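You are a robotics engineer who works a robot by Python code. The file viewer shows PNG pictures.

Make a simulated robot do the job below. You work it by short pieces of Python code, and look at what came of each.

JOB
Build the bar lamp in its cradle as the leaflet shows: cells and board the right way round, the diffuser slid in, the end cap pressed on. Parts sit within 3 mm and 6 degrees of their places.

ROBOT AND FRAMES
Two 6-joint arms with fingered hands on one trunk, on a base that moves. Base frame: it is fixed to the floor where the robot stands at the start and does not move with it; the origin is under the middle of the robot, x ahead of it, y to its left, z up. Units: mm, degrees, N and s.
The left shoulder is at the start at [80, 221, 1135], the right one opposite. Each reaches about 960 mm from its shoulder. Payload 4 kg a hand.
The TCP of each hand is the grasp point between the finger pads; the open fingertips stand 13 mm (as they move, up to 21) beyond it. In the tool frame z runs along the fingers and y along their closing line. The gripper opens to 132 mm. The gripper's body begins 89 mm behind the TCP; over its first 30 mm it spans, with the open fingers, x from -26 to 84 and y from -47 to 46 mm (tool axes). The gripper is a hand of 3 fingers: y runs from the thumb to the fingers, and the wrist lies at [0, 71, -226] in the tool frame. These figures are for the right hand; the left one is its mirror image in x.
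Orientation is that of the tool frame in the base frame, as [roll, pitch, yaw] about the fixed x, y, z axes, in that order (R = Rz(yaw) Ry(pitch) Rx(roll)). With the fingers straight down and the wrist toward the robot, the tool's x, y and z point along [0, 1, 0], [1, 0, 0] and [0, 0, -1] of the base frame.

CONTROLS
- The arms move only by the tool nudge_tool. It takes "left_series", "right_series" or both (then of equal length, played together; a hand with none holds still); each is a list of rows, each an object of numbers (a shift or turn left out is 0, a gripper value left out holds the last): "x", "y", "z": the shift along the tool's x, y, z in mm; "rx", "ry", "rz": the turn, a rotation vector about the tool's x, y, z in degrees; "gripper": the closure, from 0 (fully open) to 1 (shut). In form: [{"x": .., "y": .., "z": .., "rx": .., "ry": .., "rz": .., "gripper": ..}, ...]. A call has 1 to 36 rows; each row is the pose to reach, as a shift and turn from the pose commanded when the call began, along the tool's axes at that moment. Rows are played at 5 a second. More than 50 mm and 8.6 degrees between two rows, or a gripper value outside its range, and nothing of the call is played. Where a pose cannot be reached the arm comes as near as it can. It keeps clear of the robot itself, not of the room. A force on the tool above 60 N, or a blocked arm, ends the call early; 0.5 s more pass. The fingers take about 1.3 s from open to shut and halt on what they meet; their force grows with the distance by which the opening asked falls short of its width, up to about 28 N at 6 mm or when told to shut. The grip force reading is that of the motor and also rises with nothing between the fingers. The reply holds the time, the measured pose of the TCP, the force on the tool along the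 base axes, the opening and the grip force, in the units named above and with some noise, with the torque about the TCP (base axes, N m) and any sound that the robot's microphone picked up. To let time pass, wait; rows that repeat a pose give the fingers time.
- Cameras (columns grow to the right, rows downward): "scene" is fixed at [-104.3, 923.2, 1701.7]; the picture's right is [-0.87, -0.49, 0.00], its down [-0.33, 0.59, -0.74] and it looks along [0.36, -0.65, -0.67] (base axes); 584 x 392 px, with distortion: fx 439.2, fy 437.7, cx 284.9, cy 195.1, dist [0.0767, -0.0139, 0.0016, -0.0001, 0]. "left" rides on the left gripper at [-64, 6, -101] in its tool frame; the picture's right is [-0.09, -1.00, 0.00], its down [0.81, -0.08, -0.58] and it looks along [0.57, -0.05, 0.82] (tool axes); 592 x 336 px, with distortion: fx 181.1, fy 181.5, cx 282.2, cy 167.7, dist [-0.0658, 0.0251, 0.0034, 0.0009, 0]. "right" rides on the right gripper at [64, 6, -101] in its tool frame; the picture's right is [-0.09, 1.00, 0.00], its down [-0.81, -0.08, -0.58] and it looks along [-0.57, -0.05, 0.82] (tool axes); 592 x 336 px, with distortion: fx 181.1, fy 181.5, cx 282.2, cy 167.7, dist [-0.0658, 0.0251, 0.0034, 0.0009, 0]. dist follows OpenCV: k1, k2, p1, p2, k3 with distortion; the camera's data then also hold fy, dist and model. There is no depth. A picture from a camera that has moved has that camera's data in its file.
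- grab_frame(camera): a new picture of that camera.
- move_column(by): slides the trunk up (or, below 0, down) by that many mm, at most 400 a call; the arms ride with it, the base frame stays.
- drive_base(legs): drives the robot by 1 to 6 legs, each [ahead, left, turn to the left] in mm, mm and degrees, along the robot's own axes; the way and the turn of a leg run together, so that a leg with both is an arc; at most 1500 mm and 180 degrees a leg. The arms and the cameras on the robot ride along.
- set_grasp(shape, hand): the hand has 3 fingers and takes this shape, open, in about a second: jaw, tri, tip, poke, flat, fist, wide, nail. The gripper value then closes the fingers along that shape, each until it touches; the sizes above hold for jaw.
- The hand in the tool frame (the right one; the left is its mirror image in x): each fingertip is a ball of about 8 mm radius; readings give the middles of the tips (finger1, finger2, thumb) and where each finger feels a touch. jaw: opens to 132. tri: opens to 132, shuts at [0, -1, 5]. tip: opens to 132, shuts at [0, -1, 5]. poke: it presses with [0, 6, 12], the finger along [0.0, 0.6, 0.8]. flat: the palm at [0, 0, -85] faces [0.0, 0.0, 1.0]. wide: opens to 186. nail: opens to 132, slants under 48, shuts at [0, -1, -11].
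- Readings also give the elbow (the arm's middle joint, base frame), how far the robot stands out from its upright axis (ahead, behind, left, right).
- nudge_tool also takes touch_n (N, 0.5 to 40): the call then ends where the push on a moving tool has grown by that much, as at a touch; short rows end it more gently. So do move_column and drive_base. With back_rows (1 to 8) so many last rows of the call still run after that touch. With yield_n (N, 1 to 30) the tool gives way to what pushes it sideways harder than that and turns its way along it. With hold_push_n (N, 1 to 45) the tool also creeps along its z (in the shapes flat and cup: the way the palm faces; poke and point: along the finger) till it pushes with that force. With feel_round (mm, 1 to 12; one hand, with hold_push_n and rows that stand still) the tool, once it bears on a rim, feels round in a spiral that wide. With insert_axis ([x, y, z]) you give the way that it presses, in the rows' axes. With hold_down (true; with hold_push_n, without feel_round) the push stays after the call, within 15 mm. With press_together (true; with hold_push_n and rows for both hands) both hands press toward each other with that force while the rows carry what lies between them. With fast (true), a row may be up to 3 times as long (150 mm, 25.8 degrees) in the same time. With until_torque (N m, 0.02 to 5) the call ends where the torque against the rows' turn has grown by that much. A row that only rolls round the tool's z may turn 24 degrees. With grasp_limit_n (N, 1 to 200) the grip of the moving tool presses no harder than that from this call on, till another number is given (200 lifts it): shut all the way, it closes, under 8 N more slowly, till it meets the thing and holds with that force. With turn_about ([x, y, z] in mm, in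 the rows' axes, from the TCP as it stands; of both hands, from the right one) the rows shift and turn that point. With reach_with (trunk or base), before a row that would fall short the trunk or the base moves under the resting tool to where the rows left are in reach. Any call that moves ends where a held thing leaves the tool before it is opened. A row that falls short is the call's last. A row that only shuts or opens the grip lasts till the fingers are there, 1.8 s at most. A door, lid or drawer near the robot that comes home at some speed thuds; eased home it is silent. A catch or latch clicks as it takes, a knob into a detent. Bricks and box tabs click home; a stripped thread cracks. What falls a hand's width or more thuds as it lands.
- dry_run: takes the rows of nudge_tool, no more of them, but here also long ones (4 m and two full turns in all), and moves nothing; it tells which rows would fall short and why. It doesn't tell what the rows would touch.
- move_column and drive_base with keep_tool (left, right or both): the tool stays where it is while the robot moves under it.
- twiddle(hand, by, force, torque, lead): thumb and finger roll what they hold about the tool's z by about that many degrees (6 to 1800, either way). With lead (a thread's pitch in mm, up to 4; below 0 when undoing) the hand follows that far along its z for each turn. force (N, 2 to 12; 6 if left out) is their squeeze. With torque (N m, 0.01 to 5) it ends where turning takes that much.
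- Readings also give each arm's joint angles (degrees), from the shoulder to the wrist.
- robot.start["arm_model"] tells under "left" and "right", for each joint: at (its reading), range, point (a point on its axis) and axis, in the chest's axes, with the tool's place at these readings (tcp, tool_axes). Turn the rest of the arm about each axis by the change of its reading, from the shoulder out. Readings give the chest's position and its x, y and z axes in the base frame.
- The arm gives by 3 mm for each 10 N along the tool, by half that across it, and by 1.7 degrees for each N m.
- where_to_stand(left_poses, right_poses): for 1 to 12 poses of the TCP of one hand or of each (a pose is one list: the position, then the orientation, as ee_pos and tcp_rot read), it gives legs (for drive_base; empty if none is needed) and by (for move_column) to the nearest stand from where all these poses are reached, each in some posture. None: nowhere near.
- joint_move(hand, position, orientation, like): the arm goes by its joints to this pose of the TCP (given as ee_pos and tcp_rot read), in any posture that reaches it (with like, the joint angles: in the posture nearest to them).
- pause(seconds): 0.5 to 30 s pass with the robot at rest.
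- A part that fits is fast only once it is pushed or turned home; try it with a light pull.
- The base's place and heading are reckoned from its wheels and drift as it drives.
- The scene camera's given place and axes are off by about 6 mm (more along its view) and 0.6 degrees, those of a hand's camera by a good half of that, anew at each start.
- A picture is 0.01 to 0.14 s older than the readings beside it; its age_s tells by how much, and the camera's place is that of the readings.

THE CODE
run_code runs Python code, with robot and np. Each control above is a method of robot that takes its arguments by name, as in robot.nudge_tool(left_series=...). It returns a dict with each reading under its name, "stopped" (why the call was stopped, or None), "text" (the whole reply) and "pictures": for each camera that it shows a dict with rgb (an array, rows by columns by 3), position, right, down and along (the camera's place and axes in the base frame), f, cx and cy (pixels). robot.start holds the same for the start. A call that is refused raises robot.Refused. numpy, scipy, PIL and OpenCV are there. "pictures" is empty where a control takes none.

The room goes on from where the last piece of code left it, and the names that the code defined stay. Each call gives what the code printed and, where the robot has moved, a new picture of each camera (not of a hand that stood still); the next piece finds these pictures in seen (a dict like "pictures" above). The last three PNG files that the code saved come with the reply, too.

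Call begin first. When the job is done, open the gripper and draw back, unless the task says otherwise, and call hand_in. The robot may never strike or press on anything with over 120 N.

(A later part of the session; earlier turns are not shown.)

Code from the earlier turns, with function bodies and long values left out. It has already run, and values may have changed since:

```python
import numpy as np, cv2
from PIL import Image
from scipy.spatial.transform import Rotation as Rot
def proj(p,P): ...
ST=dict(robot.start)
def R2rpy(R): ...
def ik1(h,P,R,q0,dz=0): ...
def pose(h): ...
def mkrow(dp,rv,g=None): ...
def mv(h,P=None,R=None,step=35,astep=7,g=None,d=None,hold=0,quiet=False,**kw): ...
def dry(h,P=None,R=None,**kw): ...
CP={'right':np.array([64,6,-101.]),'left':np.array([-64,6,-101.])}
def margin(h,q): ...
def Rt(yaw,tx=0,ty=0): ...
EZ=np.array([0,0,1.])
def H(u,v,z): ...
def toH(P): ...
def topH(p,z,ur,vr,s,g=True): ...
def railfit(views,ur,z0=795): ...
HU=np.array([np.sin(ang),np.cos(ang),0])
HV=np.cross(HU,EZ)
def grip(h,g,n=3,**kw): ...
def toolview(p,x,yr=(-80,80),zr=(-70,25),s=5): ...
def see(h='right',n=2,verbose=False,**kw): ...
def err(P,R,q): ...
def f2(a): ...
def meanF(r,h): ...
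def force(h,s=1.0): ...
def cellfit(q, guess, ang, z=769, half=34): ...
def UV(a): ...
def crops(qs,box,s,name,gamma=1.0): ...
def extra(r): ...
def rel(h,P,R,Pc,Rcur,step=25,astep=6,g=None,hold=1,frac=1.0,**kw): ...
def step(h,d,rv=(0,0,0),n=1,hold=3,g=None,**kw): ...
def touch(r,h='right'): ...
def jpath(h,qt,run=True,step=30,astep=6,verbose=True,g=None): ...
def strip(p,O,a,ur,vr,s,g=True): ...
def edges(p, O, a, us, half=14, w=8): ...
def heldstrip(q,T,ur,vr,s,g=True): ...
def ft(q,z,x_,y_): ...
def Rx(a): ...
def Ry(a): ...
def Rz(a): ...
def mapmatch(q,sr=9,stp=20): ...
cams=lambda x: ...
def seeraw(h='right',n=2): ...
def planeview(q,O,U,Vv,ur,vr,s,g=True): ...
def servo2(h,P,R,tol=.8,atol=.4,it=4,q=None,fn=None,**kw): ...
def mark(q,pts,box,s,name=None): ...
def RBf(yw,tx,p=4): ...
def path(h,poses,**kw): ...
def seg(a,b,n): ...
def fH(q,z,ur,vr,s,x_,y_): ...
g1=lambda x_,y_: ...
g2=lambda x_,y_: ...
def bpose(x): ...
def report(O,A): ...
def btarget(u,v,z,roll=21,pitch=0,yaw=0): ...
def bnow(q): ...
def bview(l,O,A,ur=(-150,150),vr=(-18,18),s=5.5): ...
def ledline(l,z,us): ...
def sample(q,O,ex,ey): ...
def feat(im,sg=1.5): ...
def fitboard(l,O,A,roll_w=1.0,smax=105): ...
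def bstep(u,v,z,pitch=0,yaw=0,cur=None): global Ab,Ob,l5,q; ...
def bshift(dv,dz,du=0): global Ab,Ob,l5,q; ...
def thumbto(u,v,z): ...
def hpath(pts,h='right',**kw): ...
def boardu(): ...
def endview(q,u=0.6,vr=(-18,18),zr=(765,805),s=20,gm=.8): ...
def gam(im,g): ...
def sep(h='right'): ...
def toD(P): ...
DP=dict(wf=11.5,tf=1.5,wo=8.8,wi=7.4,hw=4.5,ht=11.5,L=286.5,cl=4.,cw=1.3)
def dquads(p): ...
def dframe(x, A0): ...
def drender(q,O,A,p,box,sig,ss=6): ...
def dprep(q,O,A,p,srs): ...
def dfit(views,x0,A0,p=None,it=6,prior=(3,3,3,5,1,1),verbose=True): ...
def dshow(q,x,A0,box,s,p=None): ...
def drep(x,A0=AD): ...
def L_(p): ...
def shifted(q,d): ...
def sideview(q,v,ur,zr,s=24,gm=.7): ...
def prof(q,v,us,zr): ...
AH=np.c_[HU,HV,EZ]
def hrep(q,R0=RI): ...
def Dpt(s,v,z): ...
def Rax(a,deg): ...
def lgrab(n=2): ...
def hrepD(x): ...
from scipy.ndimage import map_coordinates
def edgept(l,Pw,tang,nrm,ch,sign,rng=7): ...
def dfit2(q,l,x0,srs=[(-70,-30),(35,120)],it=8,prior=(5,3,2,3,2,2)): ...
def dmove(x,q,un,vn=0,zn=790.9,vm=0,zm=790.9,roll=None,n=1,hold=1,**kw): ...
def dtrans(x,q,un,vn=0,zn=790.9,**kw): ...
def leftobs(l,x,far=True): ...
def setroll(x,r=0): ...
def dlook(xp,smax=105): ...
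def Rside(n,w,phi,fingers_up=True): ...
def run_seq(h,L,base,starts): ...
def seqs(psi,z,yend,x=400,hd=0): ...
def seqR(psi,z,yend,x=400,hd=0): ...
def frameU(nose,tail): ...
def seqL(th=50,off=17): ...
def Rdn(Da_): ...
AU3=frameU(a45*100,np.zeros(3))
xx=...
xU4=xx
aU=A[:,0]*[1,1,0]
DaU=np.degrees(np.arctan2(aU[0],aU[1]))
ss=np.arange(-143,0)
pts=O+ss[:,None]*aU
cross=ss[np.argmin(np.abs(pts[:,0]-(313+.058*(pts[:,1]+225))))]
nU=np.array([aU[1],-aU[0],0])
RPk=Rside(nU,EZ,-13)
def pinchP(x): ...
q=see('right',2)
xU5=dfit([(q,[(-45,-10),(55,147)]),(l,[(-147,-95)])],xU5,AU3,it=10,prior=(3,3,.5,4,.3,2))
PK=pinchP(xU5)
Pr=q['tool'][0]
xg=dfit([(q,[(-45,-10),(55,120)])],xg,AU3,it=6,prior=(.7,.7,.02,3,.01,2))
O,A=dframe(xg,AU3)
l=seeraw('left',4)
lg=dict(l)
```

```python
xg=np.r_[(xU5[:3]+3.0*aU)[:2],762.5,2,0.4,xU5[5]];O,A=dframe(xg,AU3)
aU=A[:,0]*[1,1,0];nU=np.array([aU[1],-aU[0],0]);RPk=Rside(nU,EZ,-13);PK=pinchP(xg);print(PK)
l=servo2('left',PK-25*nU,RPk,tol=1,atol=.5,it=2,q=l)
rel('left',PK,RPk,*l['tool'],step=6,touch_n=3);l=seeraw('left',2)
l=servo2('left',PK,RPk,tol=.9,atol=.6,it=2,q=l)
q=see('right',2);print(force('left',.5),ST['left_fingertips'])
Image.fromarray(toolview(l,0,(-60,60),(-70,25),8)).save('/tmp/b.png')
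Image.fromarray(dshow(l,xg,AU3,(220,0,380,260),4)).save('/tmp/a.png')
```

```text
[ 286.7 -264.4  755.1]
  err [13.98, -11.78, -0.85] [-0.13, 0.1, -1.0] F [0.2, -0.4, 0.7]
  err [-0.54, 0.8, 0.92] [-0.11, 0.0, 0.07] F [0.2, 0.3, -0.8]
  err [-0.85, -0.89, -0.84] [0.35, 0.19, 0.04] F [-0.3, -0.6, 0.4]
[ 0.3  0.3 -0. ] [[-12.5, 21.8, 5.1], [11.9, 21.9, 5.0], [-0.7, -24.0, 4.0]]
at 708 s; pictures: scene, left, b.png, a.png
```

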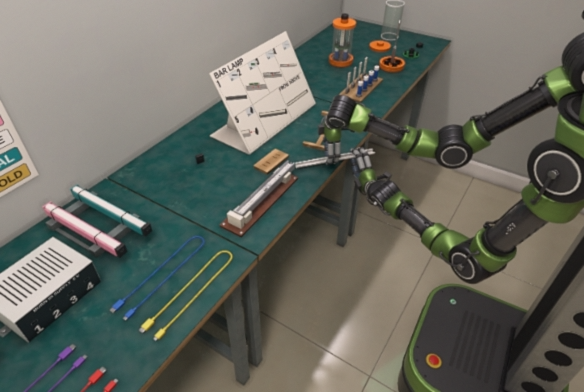

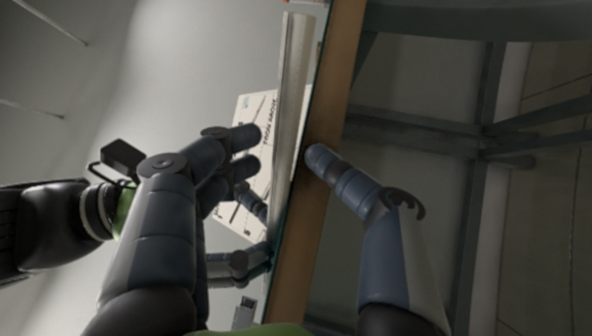

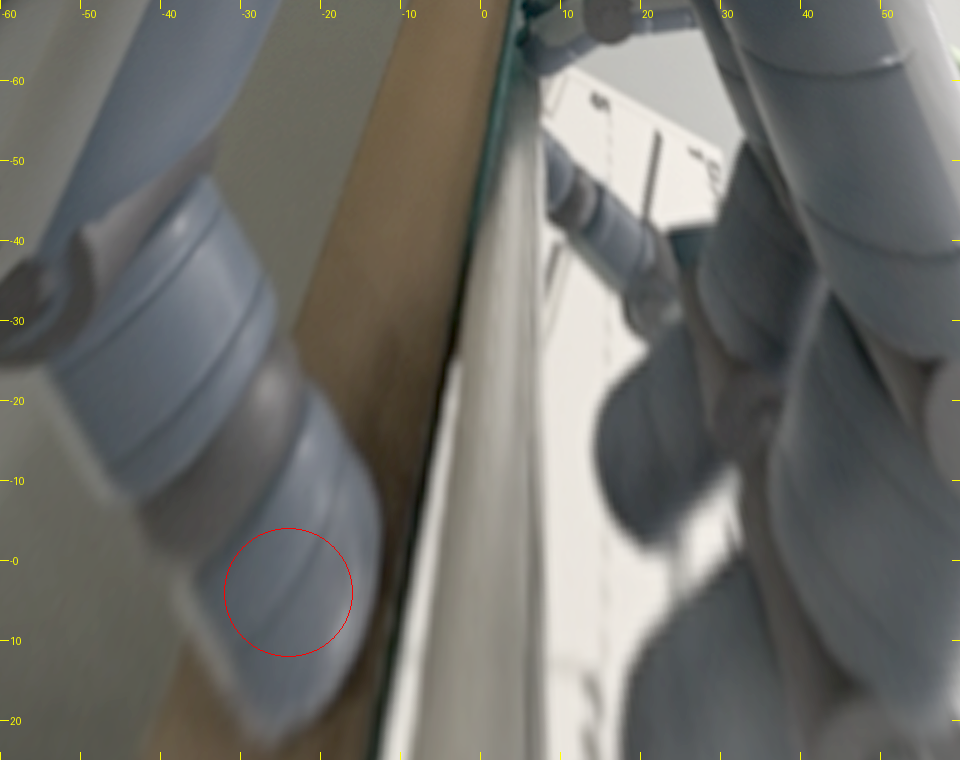

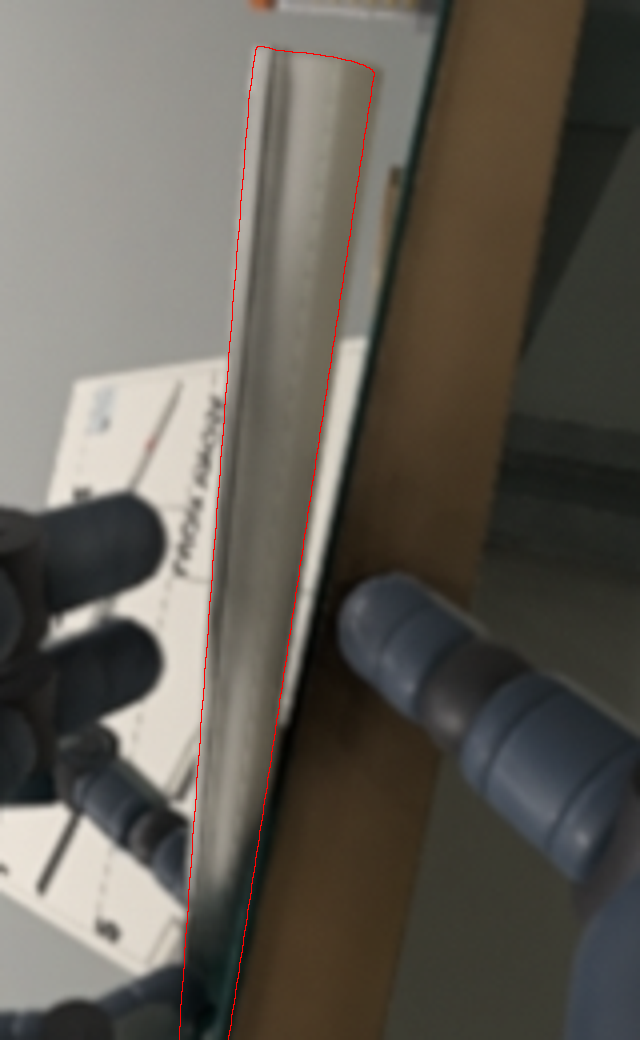

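```python
r=grip('left',1.0,n=8,grasp_limit_n=7.5)
print(force('left',.5),meanF(ST,'right') if False else '',sep('left'),ST['left_touch'],ST.get('right_touch'))
l=seeraw('left',3);q=see('right',2)
P,R=l['tool'];O,A=dframe(xg,AU3)
def toU(p): d=p-O;return np.array([d@aU,d@nU,d[2]]).round(1)
print([toU(P+R@t) for t in np.array(ST['left_fingertips'])],[toU(P+R@np.array(t)) for t in ST['left_touch'] if t])
Image.fromarray(np.hstack([dshow(q,xg,AU3,(200,0,360,260),4),dshow(l,xg,AU3,(220,0,380,260),4)])).save('/tmp/a.png');lK=l
```

```text
1.0 open 4.1 force 7.7 [[-11.3, 8.5, 5.1], [11.9, 7.8, 4.2], [0.4, -12.5, 4.5]]  ['left_mean force: [-0.06, 0.0, 0.02]', 'left_touch: [[-11.6, 6.6, 5.5], [11.0, 6.2, 3.1], [0.7, -5.0, 2.7]]', 'right_mean force: [0.0, 0.13, 0.61]', 'right_touch: [[10.1, 11.5, 6.1], [-11.4, 13.0, 6.0], [1.3, -11.1, 6.9]]', "left joints allow a turn about the tool's z of: [140.0, -140.0]"]
[-0.2 -0.  -0.1]  20.6 [[-12.3, 6.1, 4.4], [10.9, 6.3, 2.3], [-0.1, -5.1, 2.9]] [[10.6, 10.1, 5.6], [-12.0, 13.0, 6.0], [0.9, -10.7, 6.4]]
[array([-83.3,   1.9,   3. ]), array([-60.1,   1.2,   2.1]), array([-71.7,   6.1, -17.6])] [array([-84.3,   1.7,   0.5]), array([-61.1,  -0.3,   0.2]), array([-72.2,   2.9, -10.7])]
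at 711 s; pictures: scene, left, a.png
```

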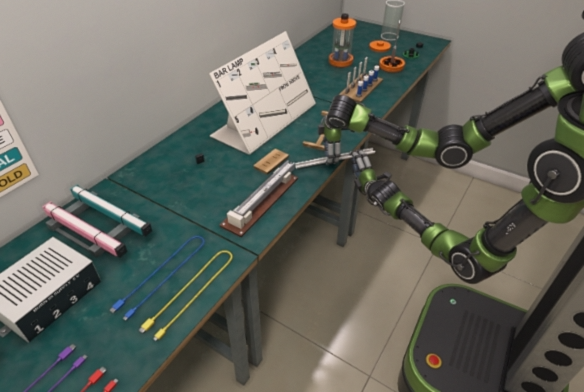

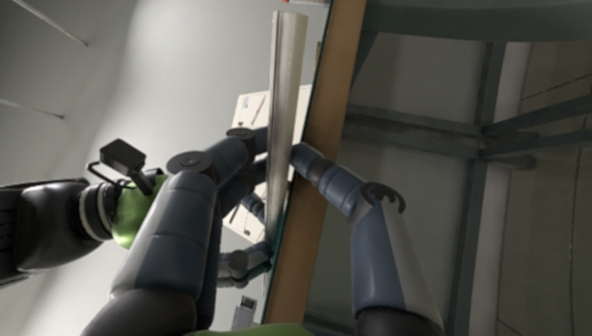

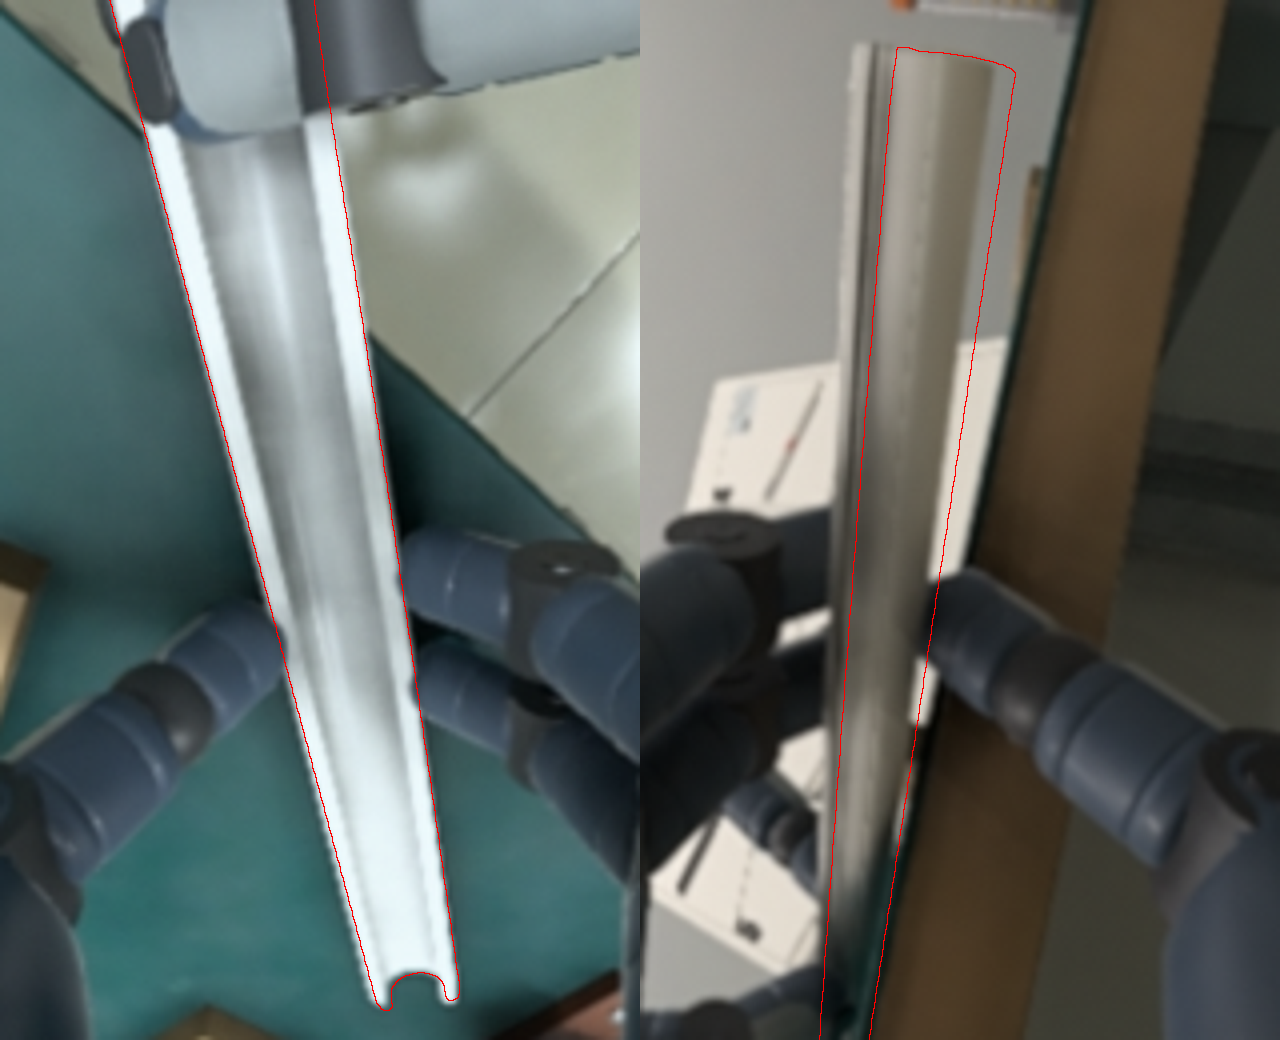

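```python
grip('right',0.65,n=2)
step('right',[0,0,70],n=3,hold=1)
l0=seeraw('left',2)
step('left',[0,0,12],n=3,hold=1)
ls=[]
for i in range(3):
    F=force('left',.5 if i==0 else 3);ls.append(seeraw('left',2));print(ST['time_s'],F,sep('left'),ST['left_grip_force'],ST['left_fingertips'],ST['left_touch'])
q=see('right',2,True);l=ls[-1]
crops([lK,l0]+ls,(245,0,325,330),3,'/tmp/a.png')
```

```text
0.65 open 46.8 force 0.0 [[11.3, 32.9, 5.0], [-12.3, 30.3, 5.0], [-0.3, -31.9, 4.0]]  ['left_mean force: [-0.06, 0.11, -0.27]', 'left_touch: [[-11.9, 5.5, 5.6], [11.5, 6.1, 4.3], [-0.5, -4.9, 3.6]]', 'right_mean force: [0.05, 0.2, 0.28]', "right joints allow a turn about the tool's z of: [50.0, -50.0]"]
715.4 [ 0.1  0.1 -0.2] 20.6 6.9 [[-11.3, 8.5, 5.1], [11.9, 7.8, 4.2], [0.4, -12.5, 4.5]] [[-11.8, 5.7, 3.7], [11.0, 6.0, 3.9], [0.2, -4.6, 2.7]]
718.4 [ 0.1  0.  -0.3] 20.6 7.6 [[-11.3, 8.5, 5.1], [11.9, 7.8, 4.2], [0.4, -12.5, 4.5]] [[-12.2, 6.4, 4.5], [11.6, 6.5, 4.4], [-0.1, -4.5, 2.7]]
721.4 [-0.   0.  -0.1] 20.6 7.9 [[-11.3, 8.5, 5.1], [11.9, 7.8, 4.2], [0.4, -12.5, 4.5]] [[-12.1, 5.3, 3.9], [10.5, 6.1, 4.1], [-0.1, -4.9, 4.1]]
loc n 37 med 0.11 dpos [1.39, 0.36, 0.36] drot [-0.01, 0.02, -0.15]
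at 721 s; pictures: scene, right, left, a.png
```

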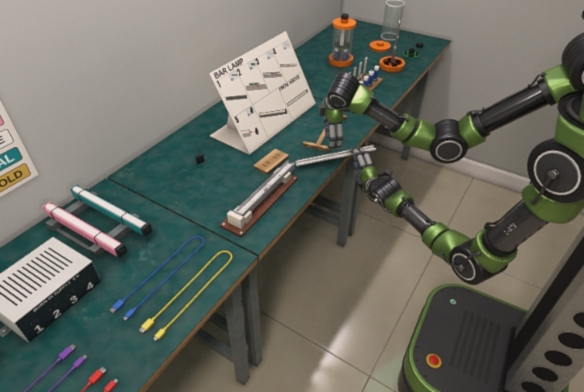

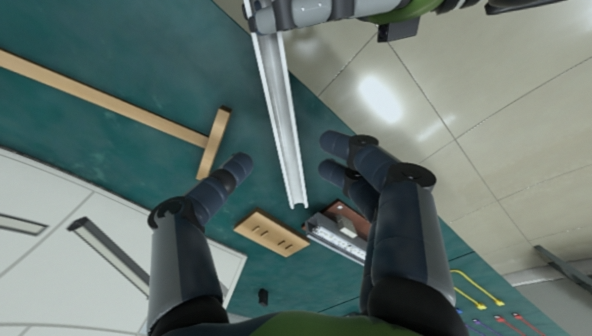

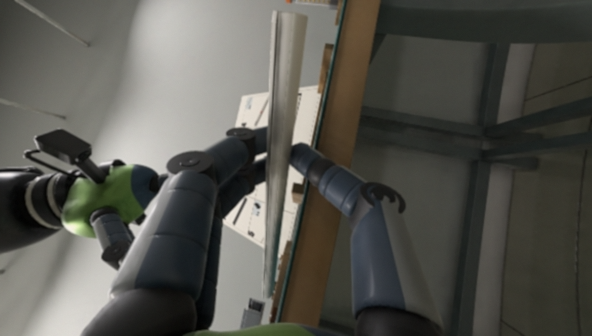

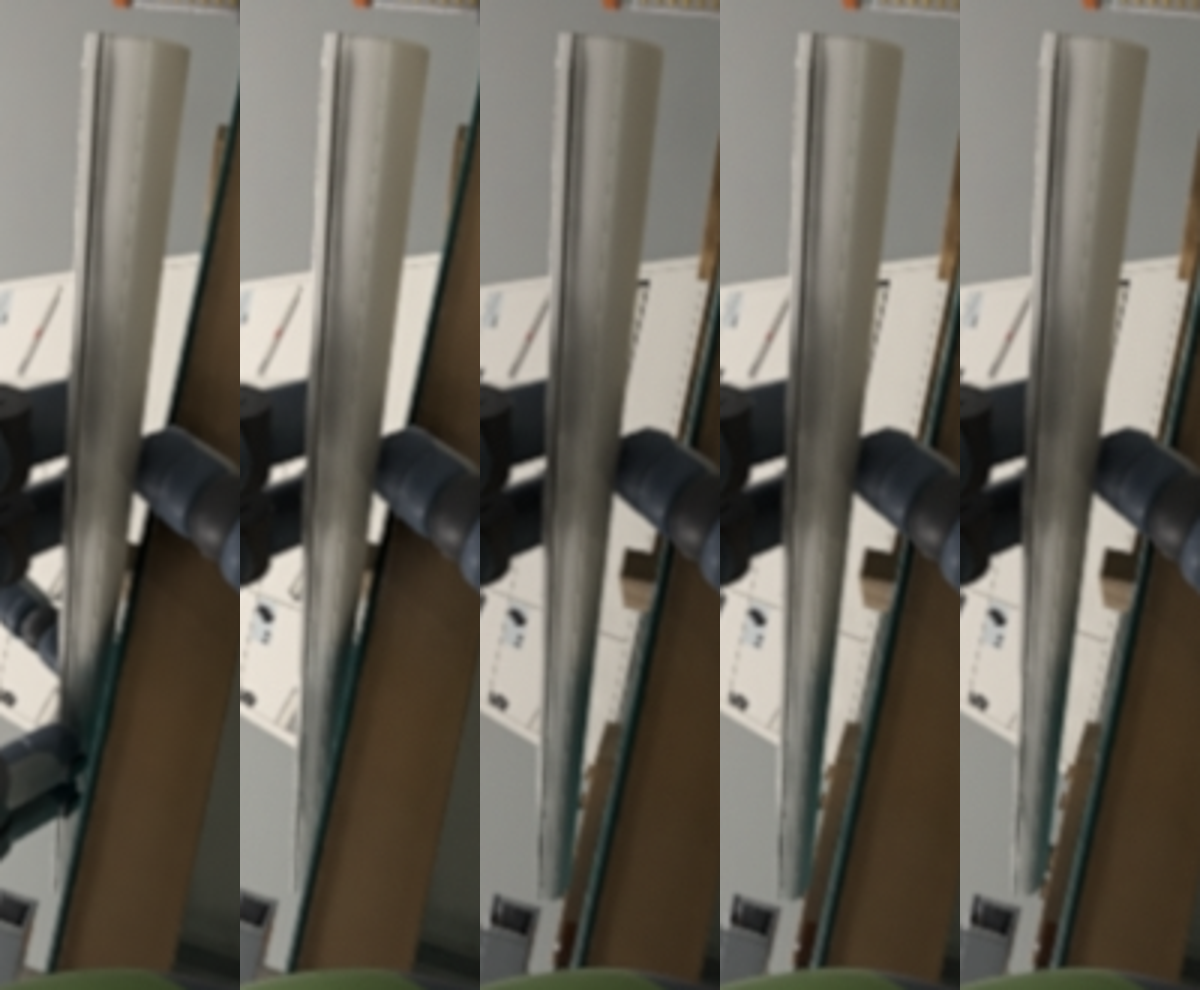

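```python
mv('right',[360,-230,930],Rt(-138))
mv('right',[300,-540,980],Rt(-145))
P0,R0=pose('left');P1=np.array([390,-190,870.]);hd=-np.degrees(np.arctan2(aU[0],aU[1]))
poses=[(P0+[0,0,z],R0) for z in (10,25,45,65,80)]
for f in np.linspace(0,1,13)[1:]:
    g=f*f*(3-2*f);poses.append((P0+[0,0,80]+(P1-P0-[0,0,80])*g,Rside(Rax(EZ,hd+(-3.6-hd)*g)@np.array([1,0,0.]),EZ,-13+26*g)))
poses.append(poses[-1])
r=path('left',poses);print(sep('left'),ST['left_touch'])
l1=seeraw('left',2);crops([l,l1],(245,0,325,330),3,'/tmp/a.png')
```

```text
right pos [361.7, -230.0, 927.7] rot [-179.8, 0.2, -137.9] F [-0.2, 0.4, 1.2] T [-0.01, 0.04, 0.02] open 47.1 grip 0.1 q [-14.0, 45.6, 0.0, 84.6, -36.0, -104.8, -135.7] 
   > left_touch: [[-12.4, 6.0, 4.1], [10.6, 5.6, 3.4], [0.5, -5.1, 2.9]]
   > right joints allow a turn about the tool's z of: [20.0, -40.0]
right pos [297.3, -541.3, 978.8] rot [180.0, 0.0, -144.8] F [0.1, -0.1, 0.3] T [-0.03, -0.04, -0.02] open 47.1 grip 0.1 q [18.2, 45.0, 0.0, 96.7, -23.4, -106.1, -157.5] 
   > left_touch: [[-12.2, 6.1, 3.2], [11.2, 6.8, 4.0], [0.6, -5.6, 2.7]]
   > right joints allow a turn about the tool's z of: [30.0, -20.0]
[] ['left_touch: [[-11.4, 5.8, 4.3], [11.3, 5.5, 4.3], [0.4, -4.8, 3.0]]'] 3.5 7.7 [392.5, -191.3, 867.0] [-34.5, 27.4, 0.0, 86.9, -18.0, -82.1, 28.3]
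20.6 [[-11.4, 5.8, 4.3], [11.3, 5.5, 4.3], [0.4, -4.8, 3.0]]
at 729 s; pictures: scene, right, left, a.png
```

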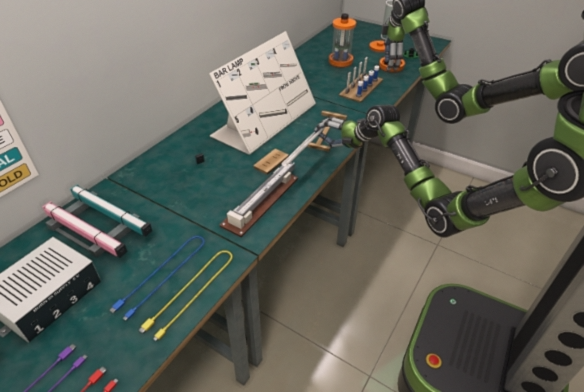

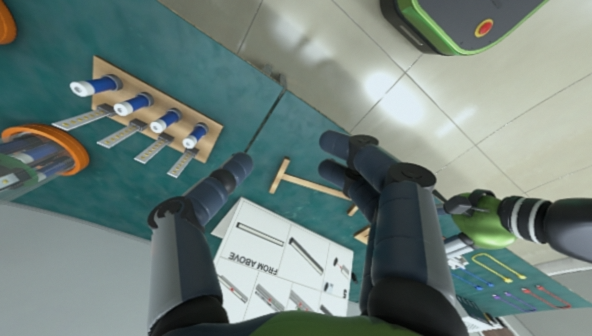

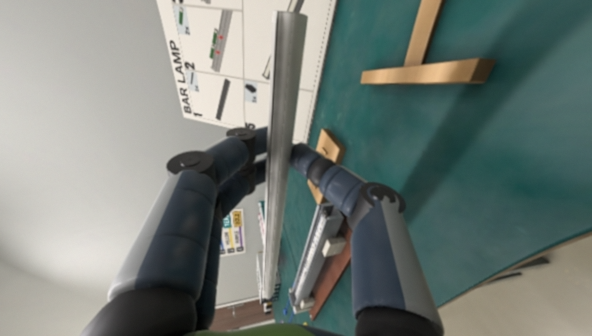

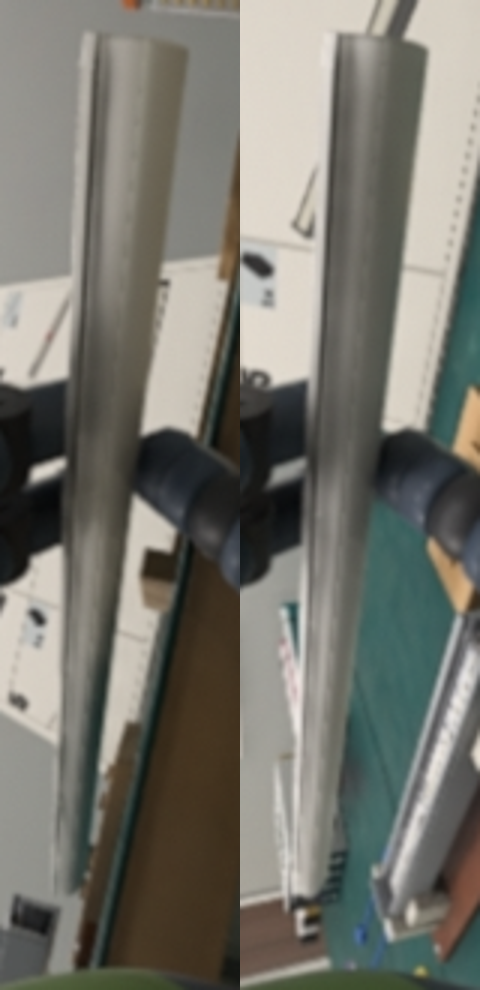

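```python
P0,R0=pose('left');R13=Rside(HV,EZ,13)
poses=[]
for k,f in enumerate(np.linspace(0,1,33)[1:]):
    g=np.interp(f,[0,.06,.94,1],[0,.03,.97,1]);poses.append((P0+np.array([10,0,18])*min(1,4*f),R13@Rot.from_euler('z',180*g,degrees=True).as_matrix()))
def path2(h,poses,**kw):
    # split so that no row turns far from the call's start
    for i in range(0,len(poses),16): r=path(h,poses[i:i+16],**kw)
    return r
rows=[mkrow(R0.T@(P-P0),np.degrees(Rot.from_matrix(R0.T@R).as_rotvec())) for P,R in poses[:16]]
print(robot.dry_run(left_series=rows)['text'])
r=path('left',poses[:16])
if not r['stopped']: r=path('left',poses[16:]+[poses[-1]])
l2_=see('left',2,True);crops([l,l1,l2_],(245,0,325,330),3,'/tmp/a.png');print(sep('left'))
```

```text
every row is in reach
left fingertips at the last pose, as now bent (base frame): [[403.0, -198.0, 874.0], [408.0, -198.0, 897.0], [406.0, -178.0, 886.0]]
[] ['left_touch: [[-12.0, 6.1, 4.8], [11.1, 5.7, 4.2], [0.3, -5.1, 2.9]]'] 3.5 7.0 [401.0, -189.6, 887.3] [-41.1, 30.9, 0.0, 72.3, -78.0, -81.6, -23.4]
[] ['left_touch: [[-11.3, 5.6, 3.8], [12.2, 5.5, 3.7], [0.4, -4.8, 3.6]]'] 3.5 7.3 [402.1, -191.6, 884.2] [-35.7, 20.9, 0.0, 76.3, -127.2, -36.4, -62.5]
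loc n 10 med 0.27 dpos [1.42, 1.8, 1.13] drot [0.02, 0.03, 0.03]
19.8
at 737 s; pictures: scene, left, a.png
```

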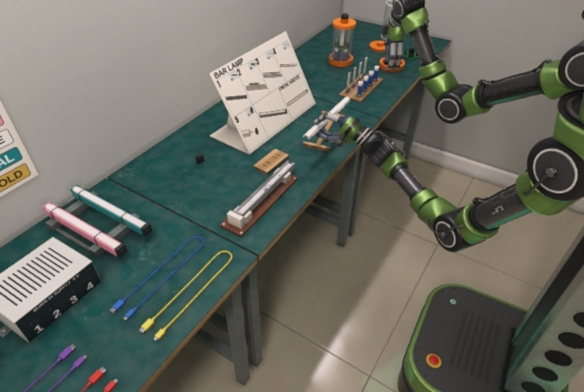

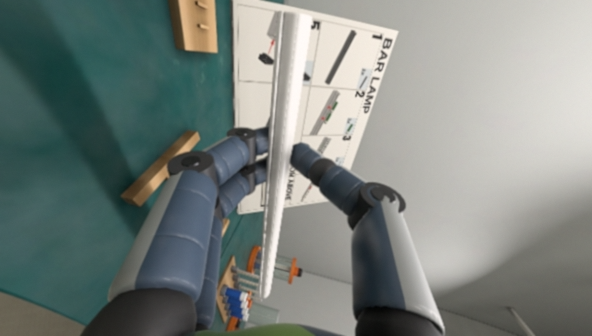

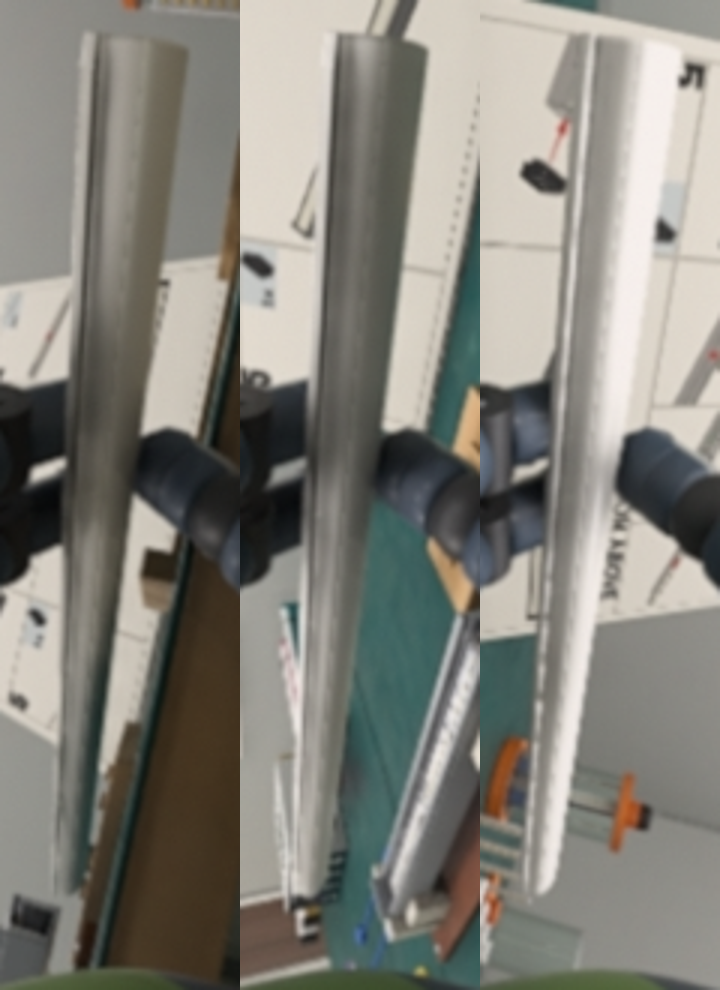

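```python
Pl,Rl=l2_['tool'];tail=Pl-216*HU;print(tail)
qr=np.array(ST['right_joint angles'])
for yaw in (-100,-110,-120,-130):
    for ty in (-30,-40):
        R=Rt(yaw,0,ty);P=tail+[0,-65,70]-R@CP['right'];qq,e=ik1('right',P,R,qr);print(yaw,ty,P.round(),qq.round(),round(e,1),round(margin('right',qq)))
```

```text
[ 389.2 -404.8  884.5]
-100 -30 [ 413. -367.  899.] [  14.   43.    0.   78.   26.  -79. -168.] 0.0 4
-100 -40 [ 415. -359.  918.] [  17.   43.    0.   77.   35.  -78. -166.] 0.0 6
-110 -30 [ 431. -372.  899.] [  13.   43.    0.   78.   18.  -76. -159.] 0.0 13
-110 -40 [ 434. -365.  918.] [  15.   42.    0.   79.   27.  -74. -157.] 0.0 15
-120 -30 [ 447. -381.  899.] [  12.   43.    0.   78.   10.  -73. -150.] 0.0 22
-120 -40 [ 451. -374.  918.] [  14.   42.    0.   80.   19.  -70. -147.] 0.0 25
-130 -30 [ 462. -393.  899.] [  11.   44.    0.   77.    2.  -72. -140.] 0.0 32
-130 -40 [ 467. -386.  918.] [  13.   42.    0.   80.    9.  -68. -137.] 0.0 35
at 737 s; pictures: none, as the robot has not moved
```

```python
R=Rt(-112,0,-40);P=tail+[0,-65,78]-R@CP['right']
mv('right',P+[-20,-20,30],R,g=0.4);mv('right',P,R,step=20)
q=see('right',3,True);l=see('left',3,True);Pl,Rl=l['tool']
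xd=np.r_[Pl-73.25*HU+1.1*HV+[0,0,-7],0,0,0]
for k in range(2):
    xd=dfit([(q,[(-147,-60)])],xd,AH,it=12,prior=(3,3,3,10,1,1));hrepD(xd)
pt=proj(q,tail)[0];print(pt)
Image.fromarray(np.hstack([dshow(q,xd,AH,(int(pt[0]-45),int(pt[1]-40),int(pt[0]+45),int(pt[1]+110)),6),dshow(l,xd,AH,(230,0,380,300),3)])).save('/tmp/a.png')
```

```text
right pos [417.4, -386.0, 957.3] rot [-180.0, 40.1, -112.5] F [-0.3, 0.5, 0.4] T [-0.02, 0.0, 0.0] open 78.0 grip 0.1 q [17.8, 42.9, 0.0, 85.2, 26.7, -80.0, -153.3] 
   > left_touch: [[-11.2, 6.4, 4.0], [11.1, 5.5, 3.8], [0.0, -4.8, 2.8]]
   > right joints allow a turn about the tool's z of: [70.0, -10.0]
right pos [439.8, -364.6, 927.7] rot [179.9, 40.1, -112.1] F [-0.4, -0.4, -0.3] T [0.0, -0.01, -0.01] open 78.0 grip 0.0 q [15.2, 42.8, 0.0, 79.8, 25.8, -74.2, -154.2] 
   > left_touch: [[-10.8, 6.5, 3.9], [11.5, 5.5, 3.8], [0.3, -4.6, 3.4]]
   > right joints allow a turn about the tool's z of: [90.0, -10.0]
loc n 62 med 0.14 dpos [0.97, 0.98, 0.43] drot [-0.03, 0.02, -0.03]
loc n 11 med 0.27 dpos [1.55, 2.01, 1.03] drot [0.02, 0.03, 0.03]
   it 11 rms 0.111 906
   nose [-37.2 -30.5 877.5] mid [-180.4  -31.5  875.9] roll -2.1
   it 3 rms 0.113 914
   nose [-37.3 -30.6 876.6] mid [-180.6  -31.5  875.5] roll -1.7
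[342.4  32.2]
Traceback (most recent call last):
  File "code167", line 8, in <module>
    Image.fromarray(np.hstack([dshow(q,xd,AH,(int(pt[0]-45),int(pt[1]-40),int(pt[0]+45),int(pt[1]+110)),6),dshow(l,xd,AH,(230,0,380,300),3)])).save('/tmp/a.png')
                    ~~~~~~~~~^^^^^^^^^^^^^^^^^^^^^^^^^^^^^^^^^^^^^^^^^^^^^^^^^^^^^^^^^^^^^^^^^^^^^^^^^^^^^^^^^^^^^^^^^^^^^^^^^^^^^^^^^^^^^^^^
ValueError: all the input array dimensions except for the concatenation axis must match exactly, but along dimension 0, the array at index 0 has size 894 and the array at index 1 has size 900
at 741 s; pictures: scene, right
```

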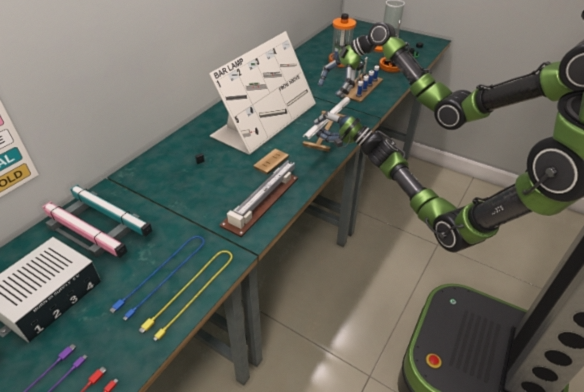

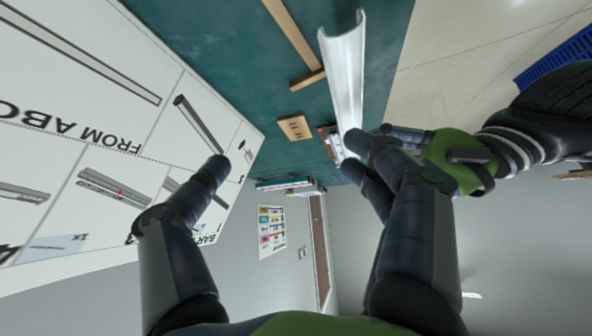

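```python
Image.fromarray(np.hstack([dshow(q,xd,AH,(295,0,385,100),9),dshow(l,xd,AH,(230,0,380,300),3)])).save('/tmp/a.png')
O,A=dframe(xd,AH);print('in tool',(Rl.T@(O-Pl)).round(1),(Rl.T@A).round(3));hrep(l,Rside(HV,EZ,13,False))
```

```text
in tool [71.1  8.3  3.3] [[-1.  -0.   0. ]
 [-0.  -0.2 -1. ]
 [-0.   1.  -0.2]]
  tool [-109.5  -32.3  884.2] rot uvz [ 0.  -0.1 -0.4] virt nose [ 33.5 -31.2 884. ] [15.2, 42.8, 0.0, 79.8, 25.8, -74.2, -154.2]
at 741 s; pictures: a.png
```

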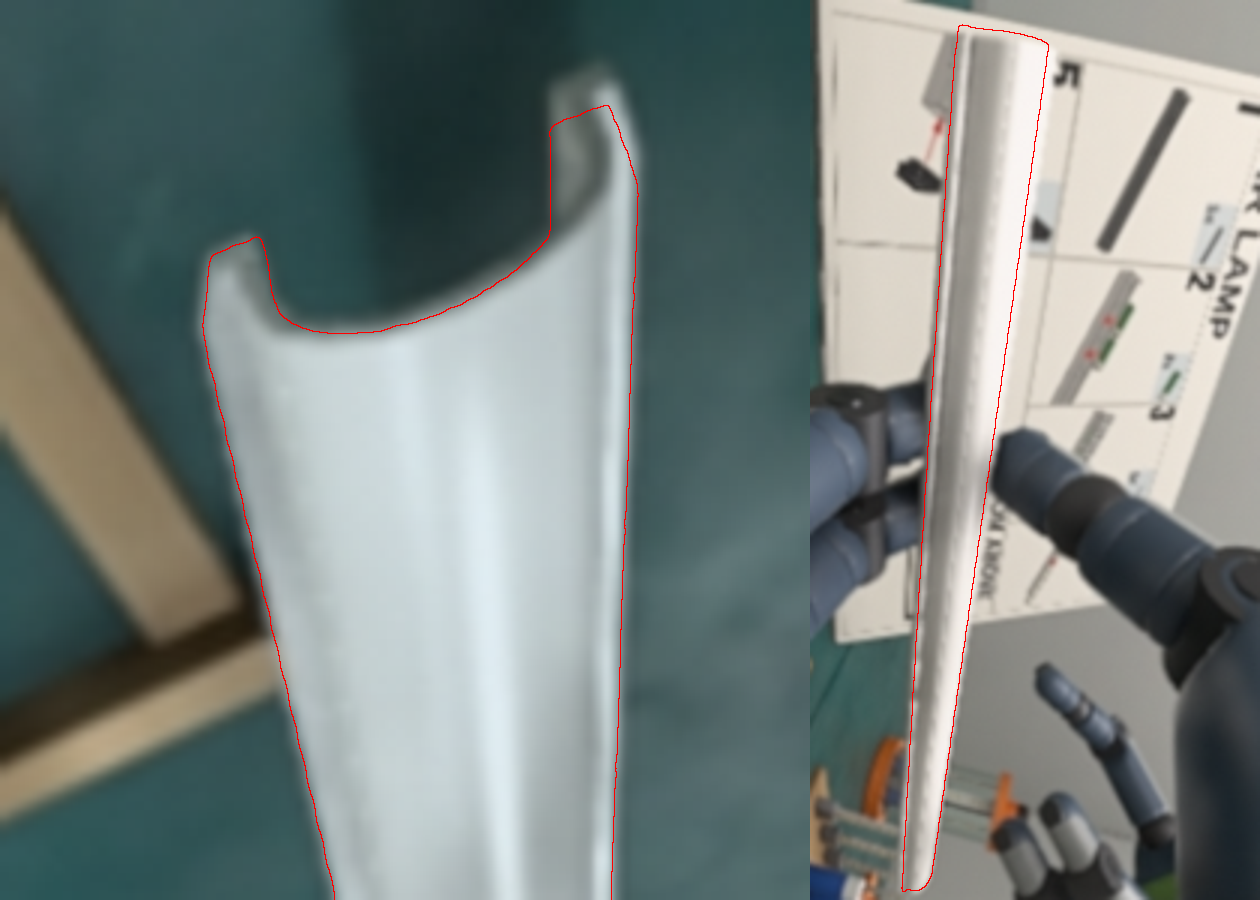

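```python
def dfitR(q,x0,A0,box,thr,prior=(3,3,3,10,.5,.5)):
    box=np.array(box);I=q['rgb'][box[1]:box[3],box[0]:box[2]].astype(np.float32)
    Z=cv2.resize(I,None,fx=6,fy=6,interpolation=cv2.INTER_CUBIC)[...,0]
    # edge = half way between the background and the nearest inside level
    hi=cv2.GaussianBlur(cv2.dilate(Z,np.ones((19,19),np.uint8)),(0,0),2);lo=cv2.GaussianBlur(cv2.erode(Z,np.ones((25,25),np.uint8)),(0,0),2)
    m=((Z>thr+25)&(lo>thr))|((Z>(hi+lo)/2)&(Z>thr))|(Z>thr+45)
    a=cv2.GaussianBlur(cv2.resize(m.astype(np.float32),(I.shape[1],I.shape[0]),interpolation=cv2.INTER_AREA),(0,0),1.2)
    x=np.array(x0,float);hs=np.array([.3,.3,.3,1.5,.15,.15]);Pm=np.diag(.09/np.array(prior,float)**2)
    f=lambda x:(drender(q,*dframe(x,A0),DP,box,1.2)-a).ravel()
    for k in range(12):
        r=f(x);J=np.array([(f(x+np.eye(6)[i]*hs[i])-f(x-np.eye(6)[i]*hs[i]))/(2*hs[i]) for i in range(6)]).T
        dx=-np.linalg.solve(J.T@J+Pm,J.T@r+Pm@(x-x0));x+=dx
        if np.abs(dx/hs).max()<.1: break
    print(k,np.sqrt((r**2).sum()));return x,m
print(q['rgb'][20,340],q['rgb'][14,359],q['rgb'][30,370],q['rgb'][30,310])
xd2,m=dfitR(q,xd,AH,(314,0,372,52),72,prior=(3,3,3,10,.1,.1));hrepD(xd2)
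Image.fromarray(np.hstack([dshow(q,xd2,AH,(295,0,385,100),9),dshow(l,xd2,AH,(230,0,380,300),3)])).save('/tmp/a.png');Image.fromarray((m*255).astype(np.uint8)).save('/tmp/b.png')
```

```text
[25 44 45] [ 94 103  97] [59 83 84] [48 78 79]
11 4.261081
   nose [-38.8 -30.4 877.9] mid [-182.   -31.4  876.9] roll 1.9
at 741 s; pictures: a.png, b.png
```

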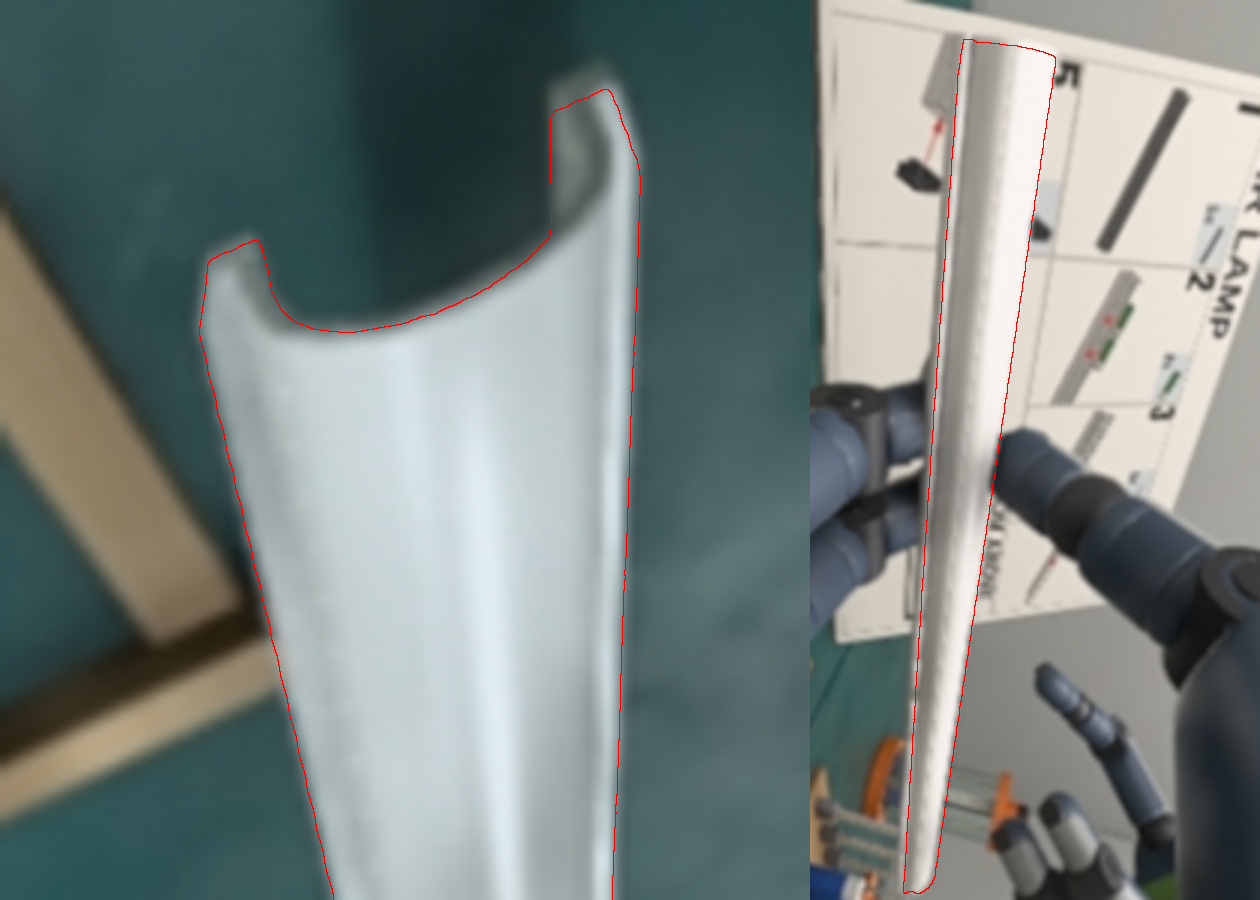

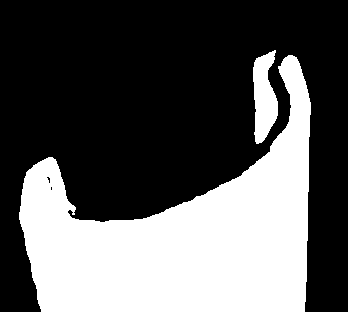

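```python
def prongs(q,x,s=-143.25):
    O,A=dframe(x,AH);out=[]
    for v in (-8.7,8.7):
        Pw=O+A@[s,v,0];p0=proj(q,Pw)[0];d=proj(q,Pw+A[:,2])[0]-p0;k=np.linalg.norm(d);n=d/k;t=np.array([-n[1],n[0]])
        ds=np.arange(-7,5,.1);I=q['rgb'].astype(float)[...,0]
        pr=np.mean([map_coordinates(I,[p0[1]+ds*n[1]+j*t[1],p0[0]+ds*n[0]+j*t[0]],order=3,mode='nearest') for j in(-.7,0,.7)],0)
        g=np.gradient(cv2.GaussianBlur(pr[None],(0,0),3)[0]);i=g.argmax();out.append(ds[i]/k);print(v,round(ds[i],2),'px',round(ds[i]/k,2),'mm',pr[::10].round())
    return np.degrees((out[1]-out[0])/17.4)+np.degrees(np.arcsin(A[2,1]))
print(prongs(q,xd2),prongs(q,xd))
q2=see('right',4);print(prongs(q2,xd2))
```

```text
-8.7 -3.0 px -1.89 mm [29. 30. 31. 36. 57. 80. 89. 90. 89. 88. 89. 90.]
8.7 -0.9 px -0.61 mm [ 46.  45.  44.  44.  44.  48.  74. 106. 116. 120. 125. 127.]
-8.7 -4.4 px -2.78 mm [ 31.  32.  44.  69.  86.  91.  91.  92.  93.  96. 100. 101.]
8.7 -0.7 px -0.47 mm [ 46.  45.  44.  44.  44.  45.  66.  99. 114. 117. 121. 127.]
6.079307180765365 5.856627649577812
-8.7 -2.9 px -1.83 mm [29. 30. 30. 35. 55. 78. 88. 89. 89. 89. 89. 90.]
8.7 -0.8 px -0.54 mm [ 46.  46.  45.  44.  45.  47.  71. 103. 116. 121. 127. 129.]
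6.097279513673737
at 741 s; pictures: none, as the robot has not moved
```

```python
xd3=xd2.copy();xd3[3]+=4.1;xd3[2]-=1.0;hrepD(xd3)
O,A=dframe(xd3,AH);DT=(Rl.T@(O-Pl),Rl.T@A);print(DT[0])
def toolfor(un,vn=0,zn=790.9):
    R=AH@DT[1].T;return H(un-143.25,vn,zn)-R@DT[0],R
mv('right',[420,-340,1000],Rt(-115,0,-15))
Pt,RIn=toolfor(-22);print(toH(Pt),R2rpy(RIn))
rel('left',Pt+[0,0,35],RIn,Pl,Rl,step=15,astep=2)
l=see('left',2,True);rel('left',Pt,RIn,*l['tool'],step=8,touch_n=4)
RO=Rt(-100,0,10);PO=H(-15,2,930)-RO@CP['right'];print(toH(PO))
qq,e=ik1('right',PO,RO,ST['right_joint angles']);print(qq,e)
dry('right',PO+[0,0,130],RO)
```

```text
nose [-38.8 -30.4 876.9] mid [-182.   -31.4  875.9] roll 6.0
[72.5  7.8  3.3]
right pos [417.3, -339.7, 999.1] rot [-179.9, 15.0, -114.7] F [0.4, -0.4, 0.4] T [0.02, -0.02, 0.0] open 78.0 grip 0.0 q [4.5, 51.9, 0.0, 84.6, -1.9, -94.1, -155.5] 
   > left_touch: [[-11.1, 6.5, 4.7], [12.0, 5.8, 4.1], [0.1, -4.5, 2.4]]
   > right joints allow a turn about the tool's z of: [60.0, -20.0]
[-92.7  -0.6 798.8] [-109.    -0.5  -93.6]
loc n 6 med 0.23 dpos [2.31, 0.79, 0.19] drot [0.01, 0.03, 0.01]
[ 29.5  13.  819.4]
[ -26.1   71.6    0.    12.1  -35.   -56.5 -135.4] 9.291880375997922
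every row is in reach
right fingertips at the last pose, as now bent (base frame): [[408.0, -58.0, 946.0], [413.0, -35.0, 941.0], [504.0, -63.0, 944.0]]
at 746 s; pictures: scene, right, left
```

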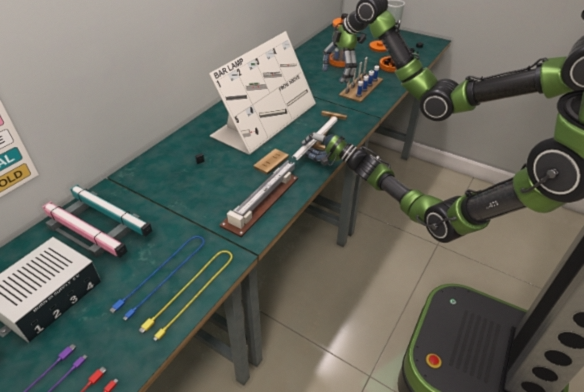

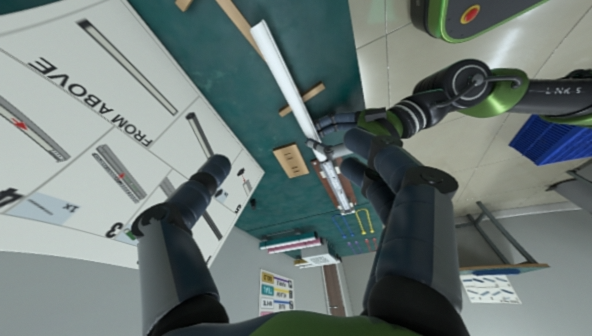

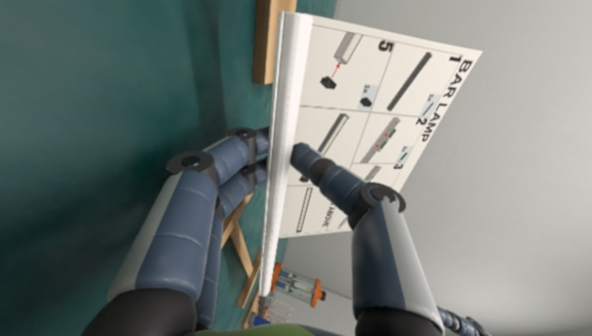

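```python
for tx in (0,8,14):
  for ty in (0,10):
    for yaw in (-96,-110):
        RO=Rt(yaw,tx,ty);PO=H(-15,0,938)-RO@CP['right'];qq,e=ik1('right',PO,RO,[-26,60,0,40,-30,-70,-135]);print(tx,ty,yaw,toH(PO).round(),qq.round(),round(e,1))
```

```text
0 0 -96 [ 49.   9. 837.] [ -25.   64.    0.   31.  -22.  -61. -145.] 0.0
0 0 -110 [ 45.  24. 837.] [ -25.   73.    0.   12.  -32.  -57. -124.] 7.9
0 10 -96 [ 30.   8. 827.] [ -26.   72.    0.   12.  -33.  -56. -140.] 2.1
0 10 -110 [ 27.  19. 827.] [ -26.   72.    0.   12.  -38.  -61. -126.] 19.0
8 0 -96 [ 48.  23. 839.] [ -25.   59.    0.   40.  -27.  -58. -143.] 0.0
8 0 -110 [ 41.  37. 839.] [ -26.   72.    0.   12.  -41.  -54. -119.] 1.5
8 10 -96 [ 30.  22. 829.] [ -27.   62.    0.   31.  -36.  -58. -142.] 0.0
8 10 -110 [ 23.  32. 829.] [ -27.   71.    0.   12.  -46.  -58. -122.] 12.3
14 0 -96 [ 48.  33. 841.] [ -26.   56.    0.   45.  -31.  -55. -141.] 0.0
14 0 -110 [ 38.  47. 841.] [ -27.   66.    0.   24.  -45.  -56. -119.] 0.0
14 10 -96 [ 30.  32. 832.] [ -27.   58.    0.   37.  -40.  -56. -141.] 0.0
14 10 -110 [ 21.  42. 832.] [ -27.   71.    0.   12.  -53.  -55. -118.] 7.8
at 746 s; pictures: none, as the robot has not moved
```

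```python
RO=Rt(-96,8,5);PO=H(-15,0,938)-RO@CP['right']
mv('right',PO+[0,0,130],RO,g=0.85)
mv('right',PO,RO,step=25,touch_n=4)
q=see('right',3,True);l=see('left',3,True)
Pl,Rl=l['tool'];xp=np.r_[Pl+Rl@DT[0],np.degrees(Rot.from_matrix(AH.T@Rl@DT[1]).as_rotvec())];hrepD(xp)
Image.fromarray(topH(q,792,(-45,25),(-22,22),14)).save('/tmp/a.png')
Image.fromarray(np.rot90(dshow(l,xp,AH,(245,0,335,120),8),-1)).save('/tmp/b.png')
```

```text
right pos [467.7, -45.9, 962.0] rot [-172.3, -5.2, -96.0] F [-0.8, -0.6, 0.2] T [-0.02, 0.0, 0.0] open 20.5 grip 0.0 q [-26.0, 65.7, 0.0, 47.2, -27.6, -73.0, -152.1] 
   > left_touch: [[-11.0, 5.3, 4.3], [12.5, 5.8, 3.5], [-0.3, -4.7, 3.5]]
   > right joints allow a turn about the tool's z of: [30.0, -10.0]
right pos [467.6, -40.5, 832.2] rot [-172.0, -4.8, -96.1] F [0.0, 0.1, 0.0] T [0.05, -0.05, 0.01] open 20.5 grip 0.1 q [-26.3, 60.0, 0.0, 36.8, -31.3, -58.8, -143.0] 
   > left_touch: [[-11.4, 6.4, 3.0], [11.8, 6.1, 2.5], [-0.1, -4.9, 2.5]]
   > right joints allow a turn about the tool's z of: [20.0, -20.0]
loc n 108 med 0.1 dpos [1.07, 0.2, 0.2] drot [-0.06, -0.12, -0.11]
loc: few 0
   nose [-23.2  -0.8 790.3] mid [-166.5   -0.6  790.9] roll 0.1
at 754 s; pictures: scene, right, a.png, b.png
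```

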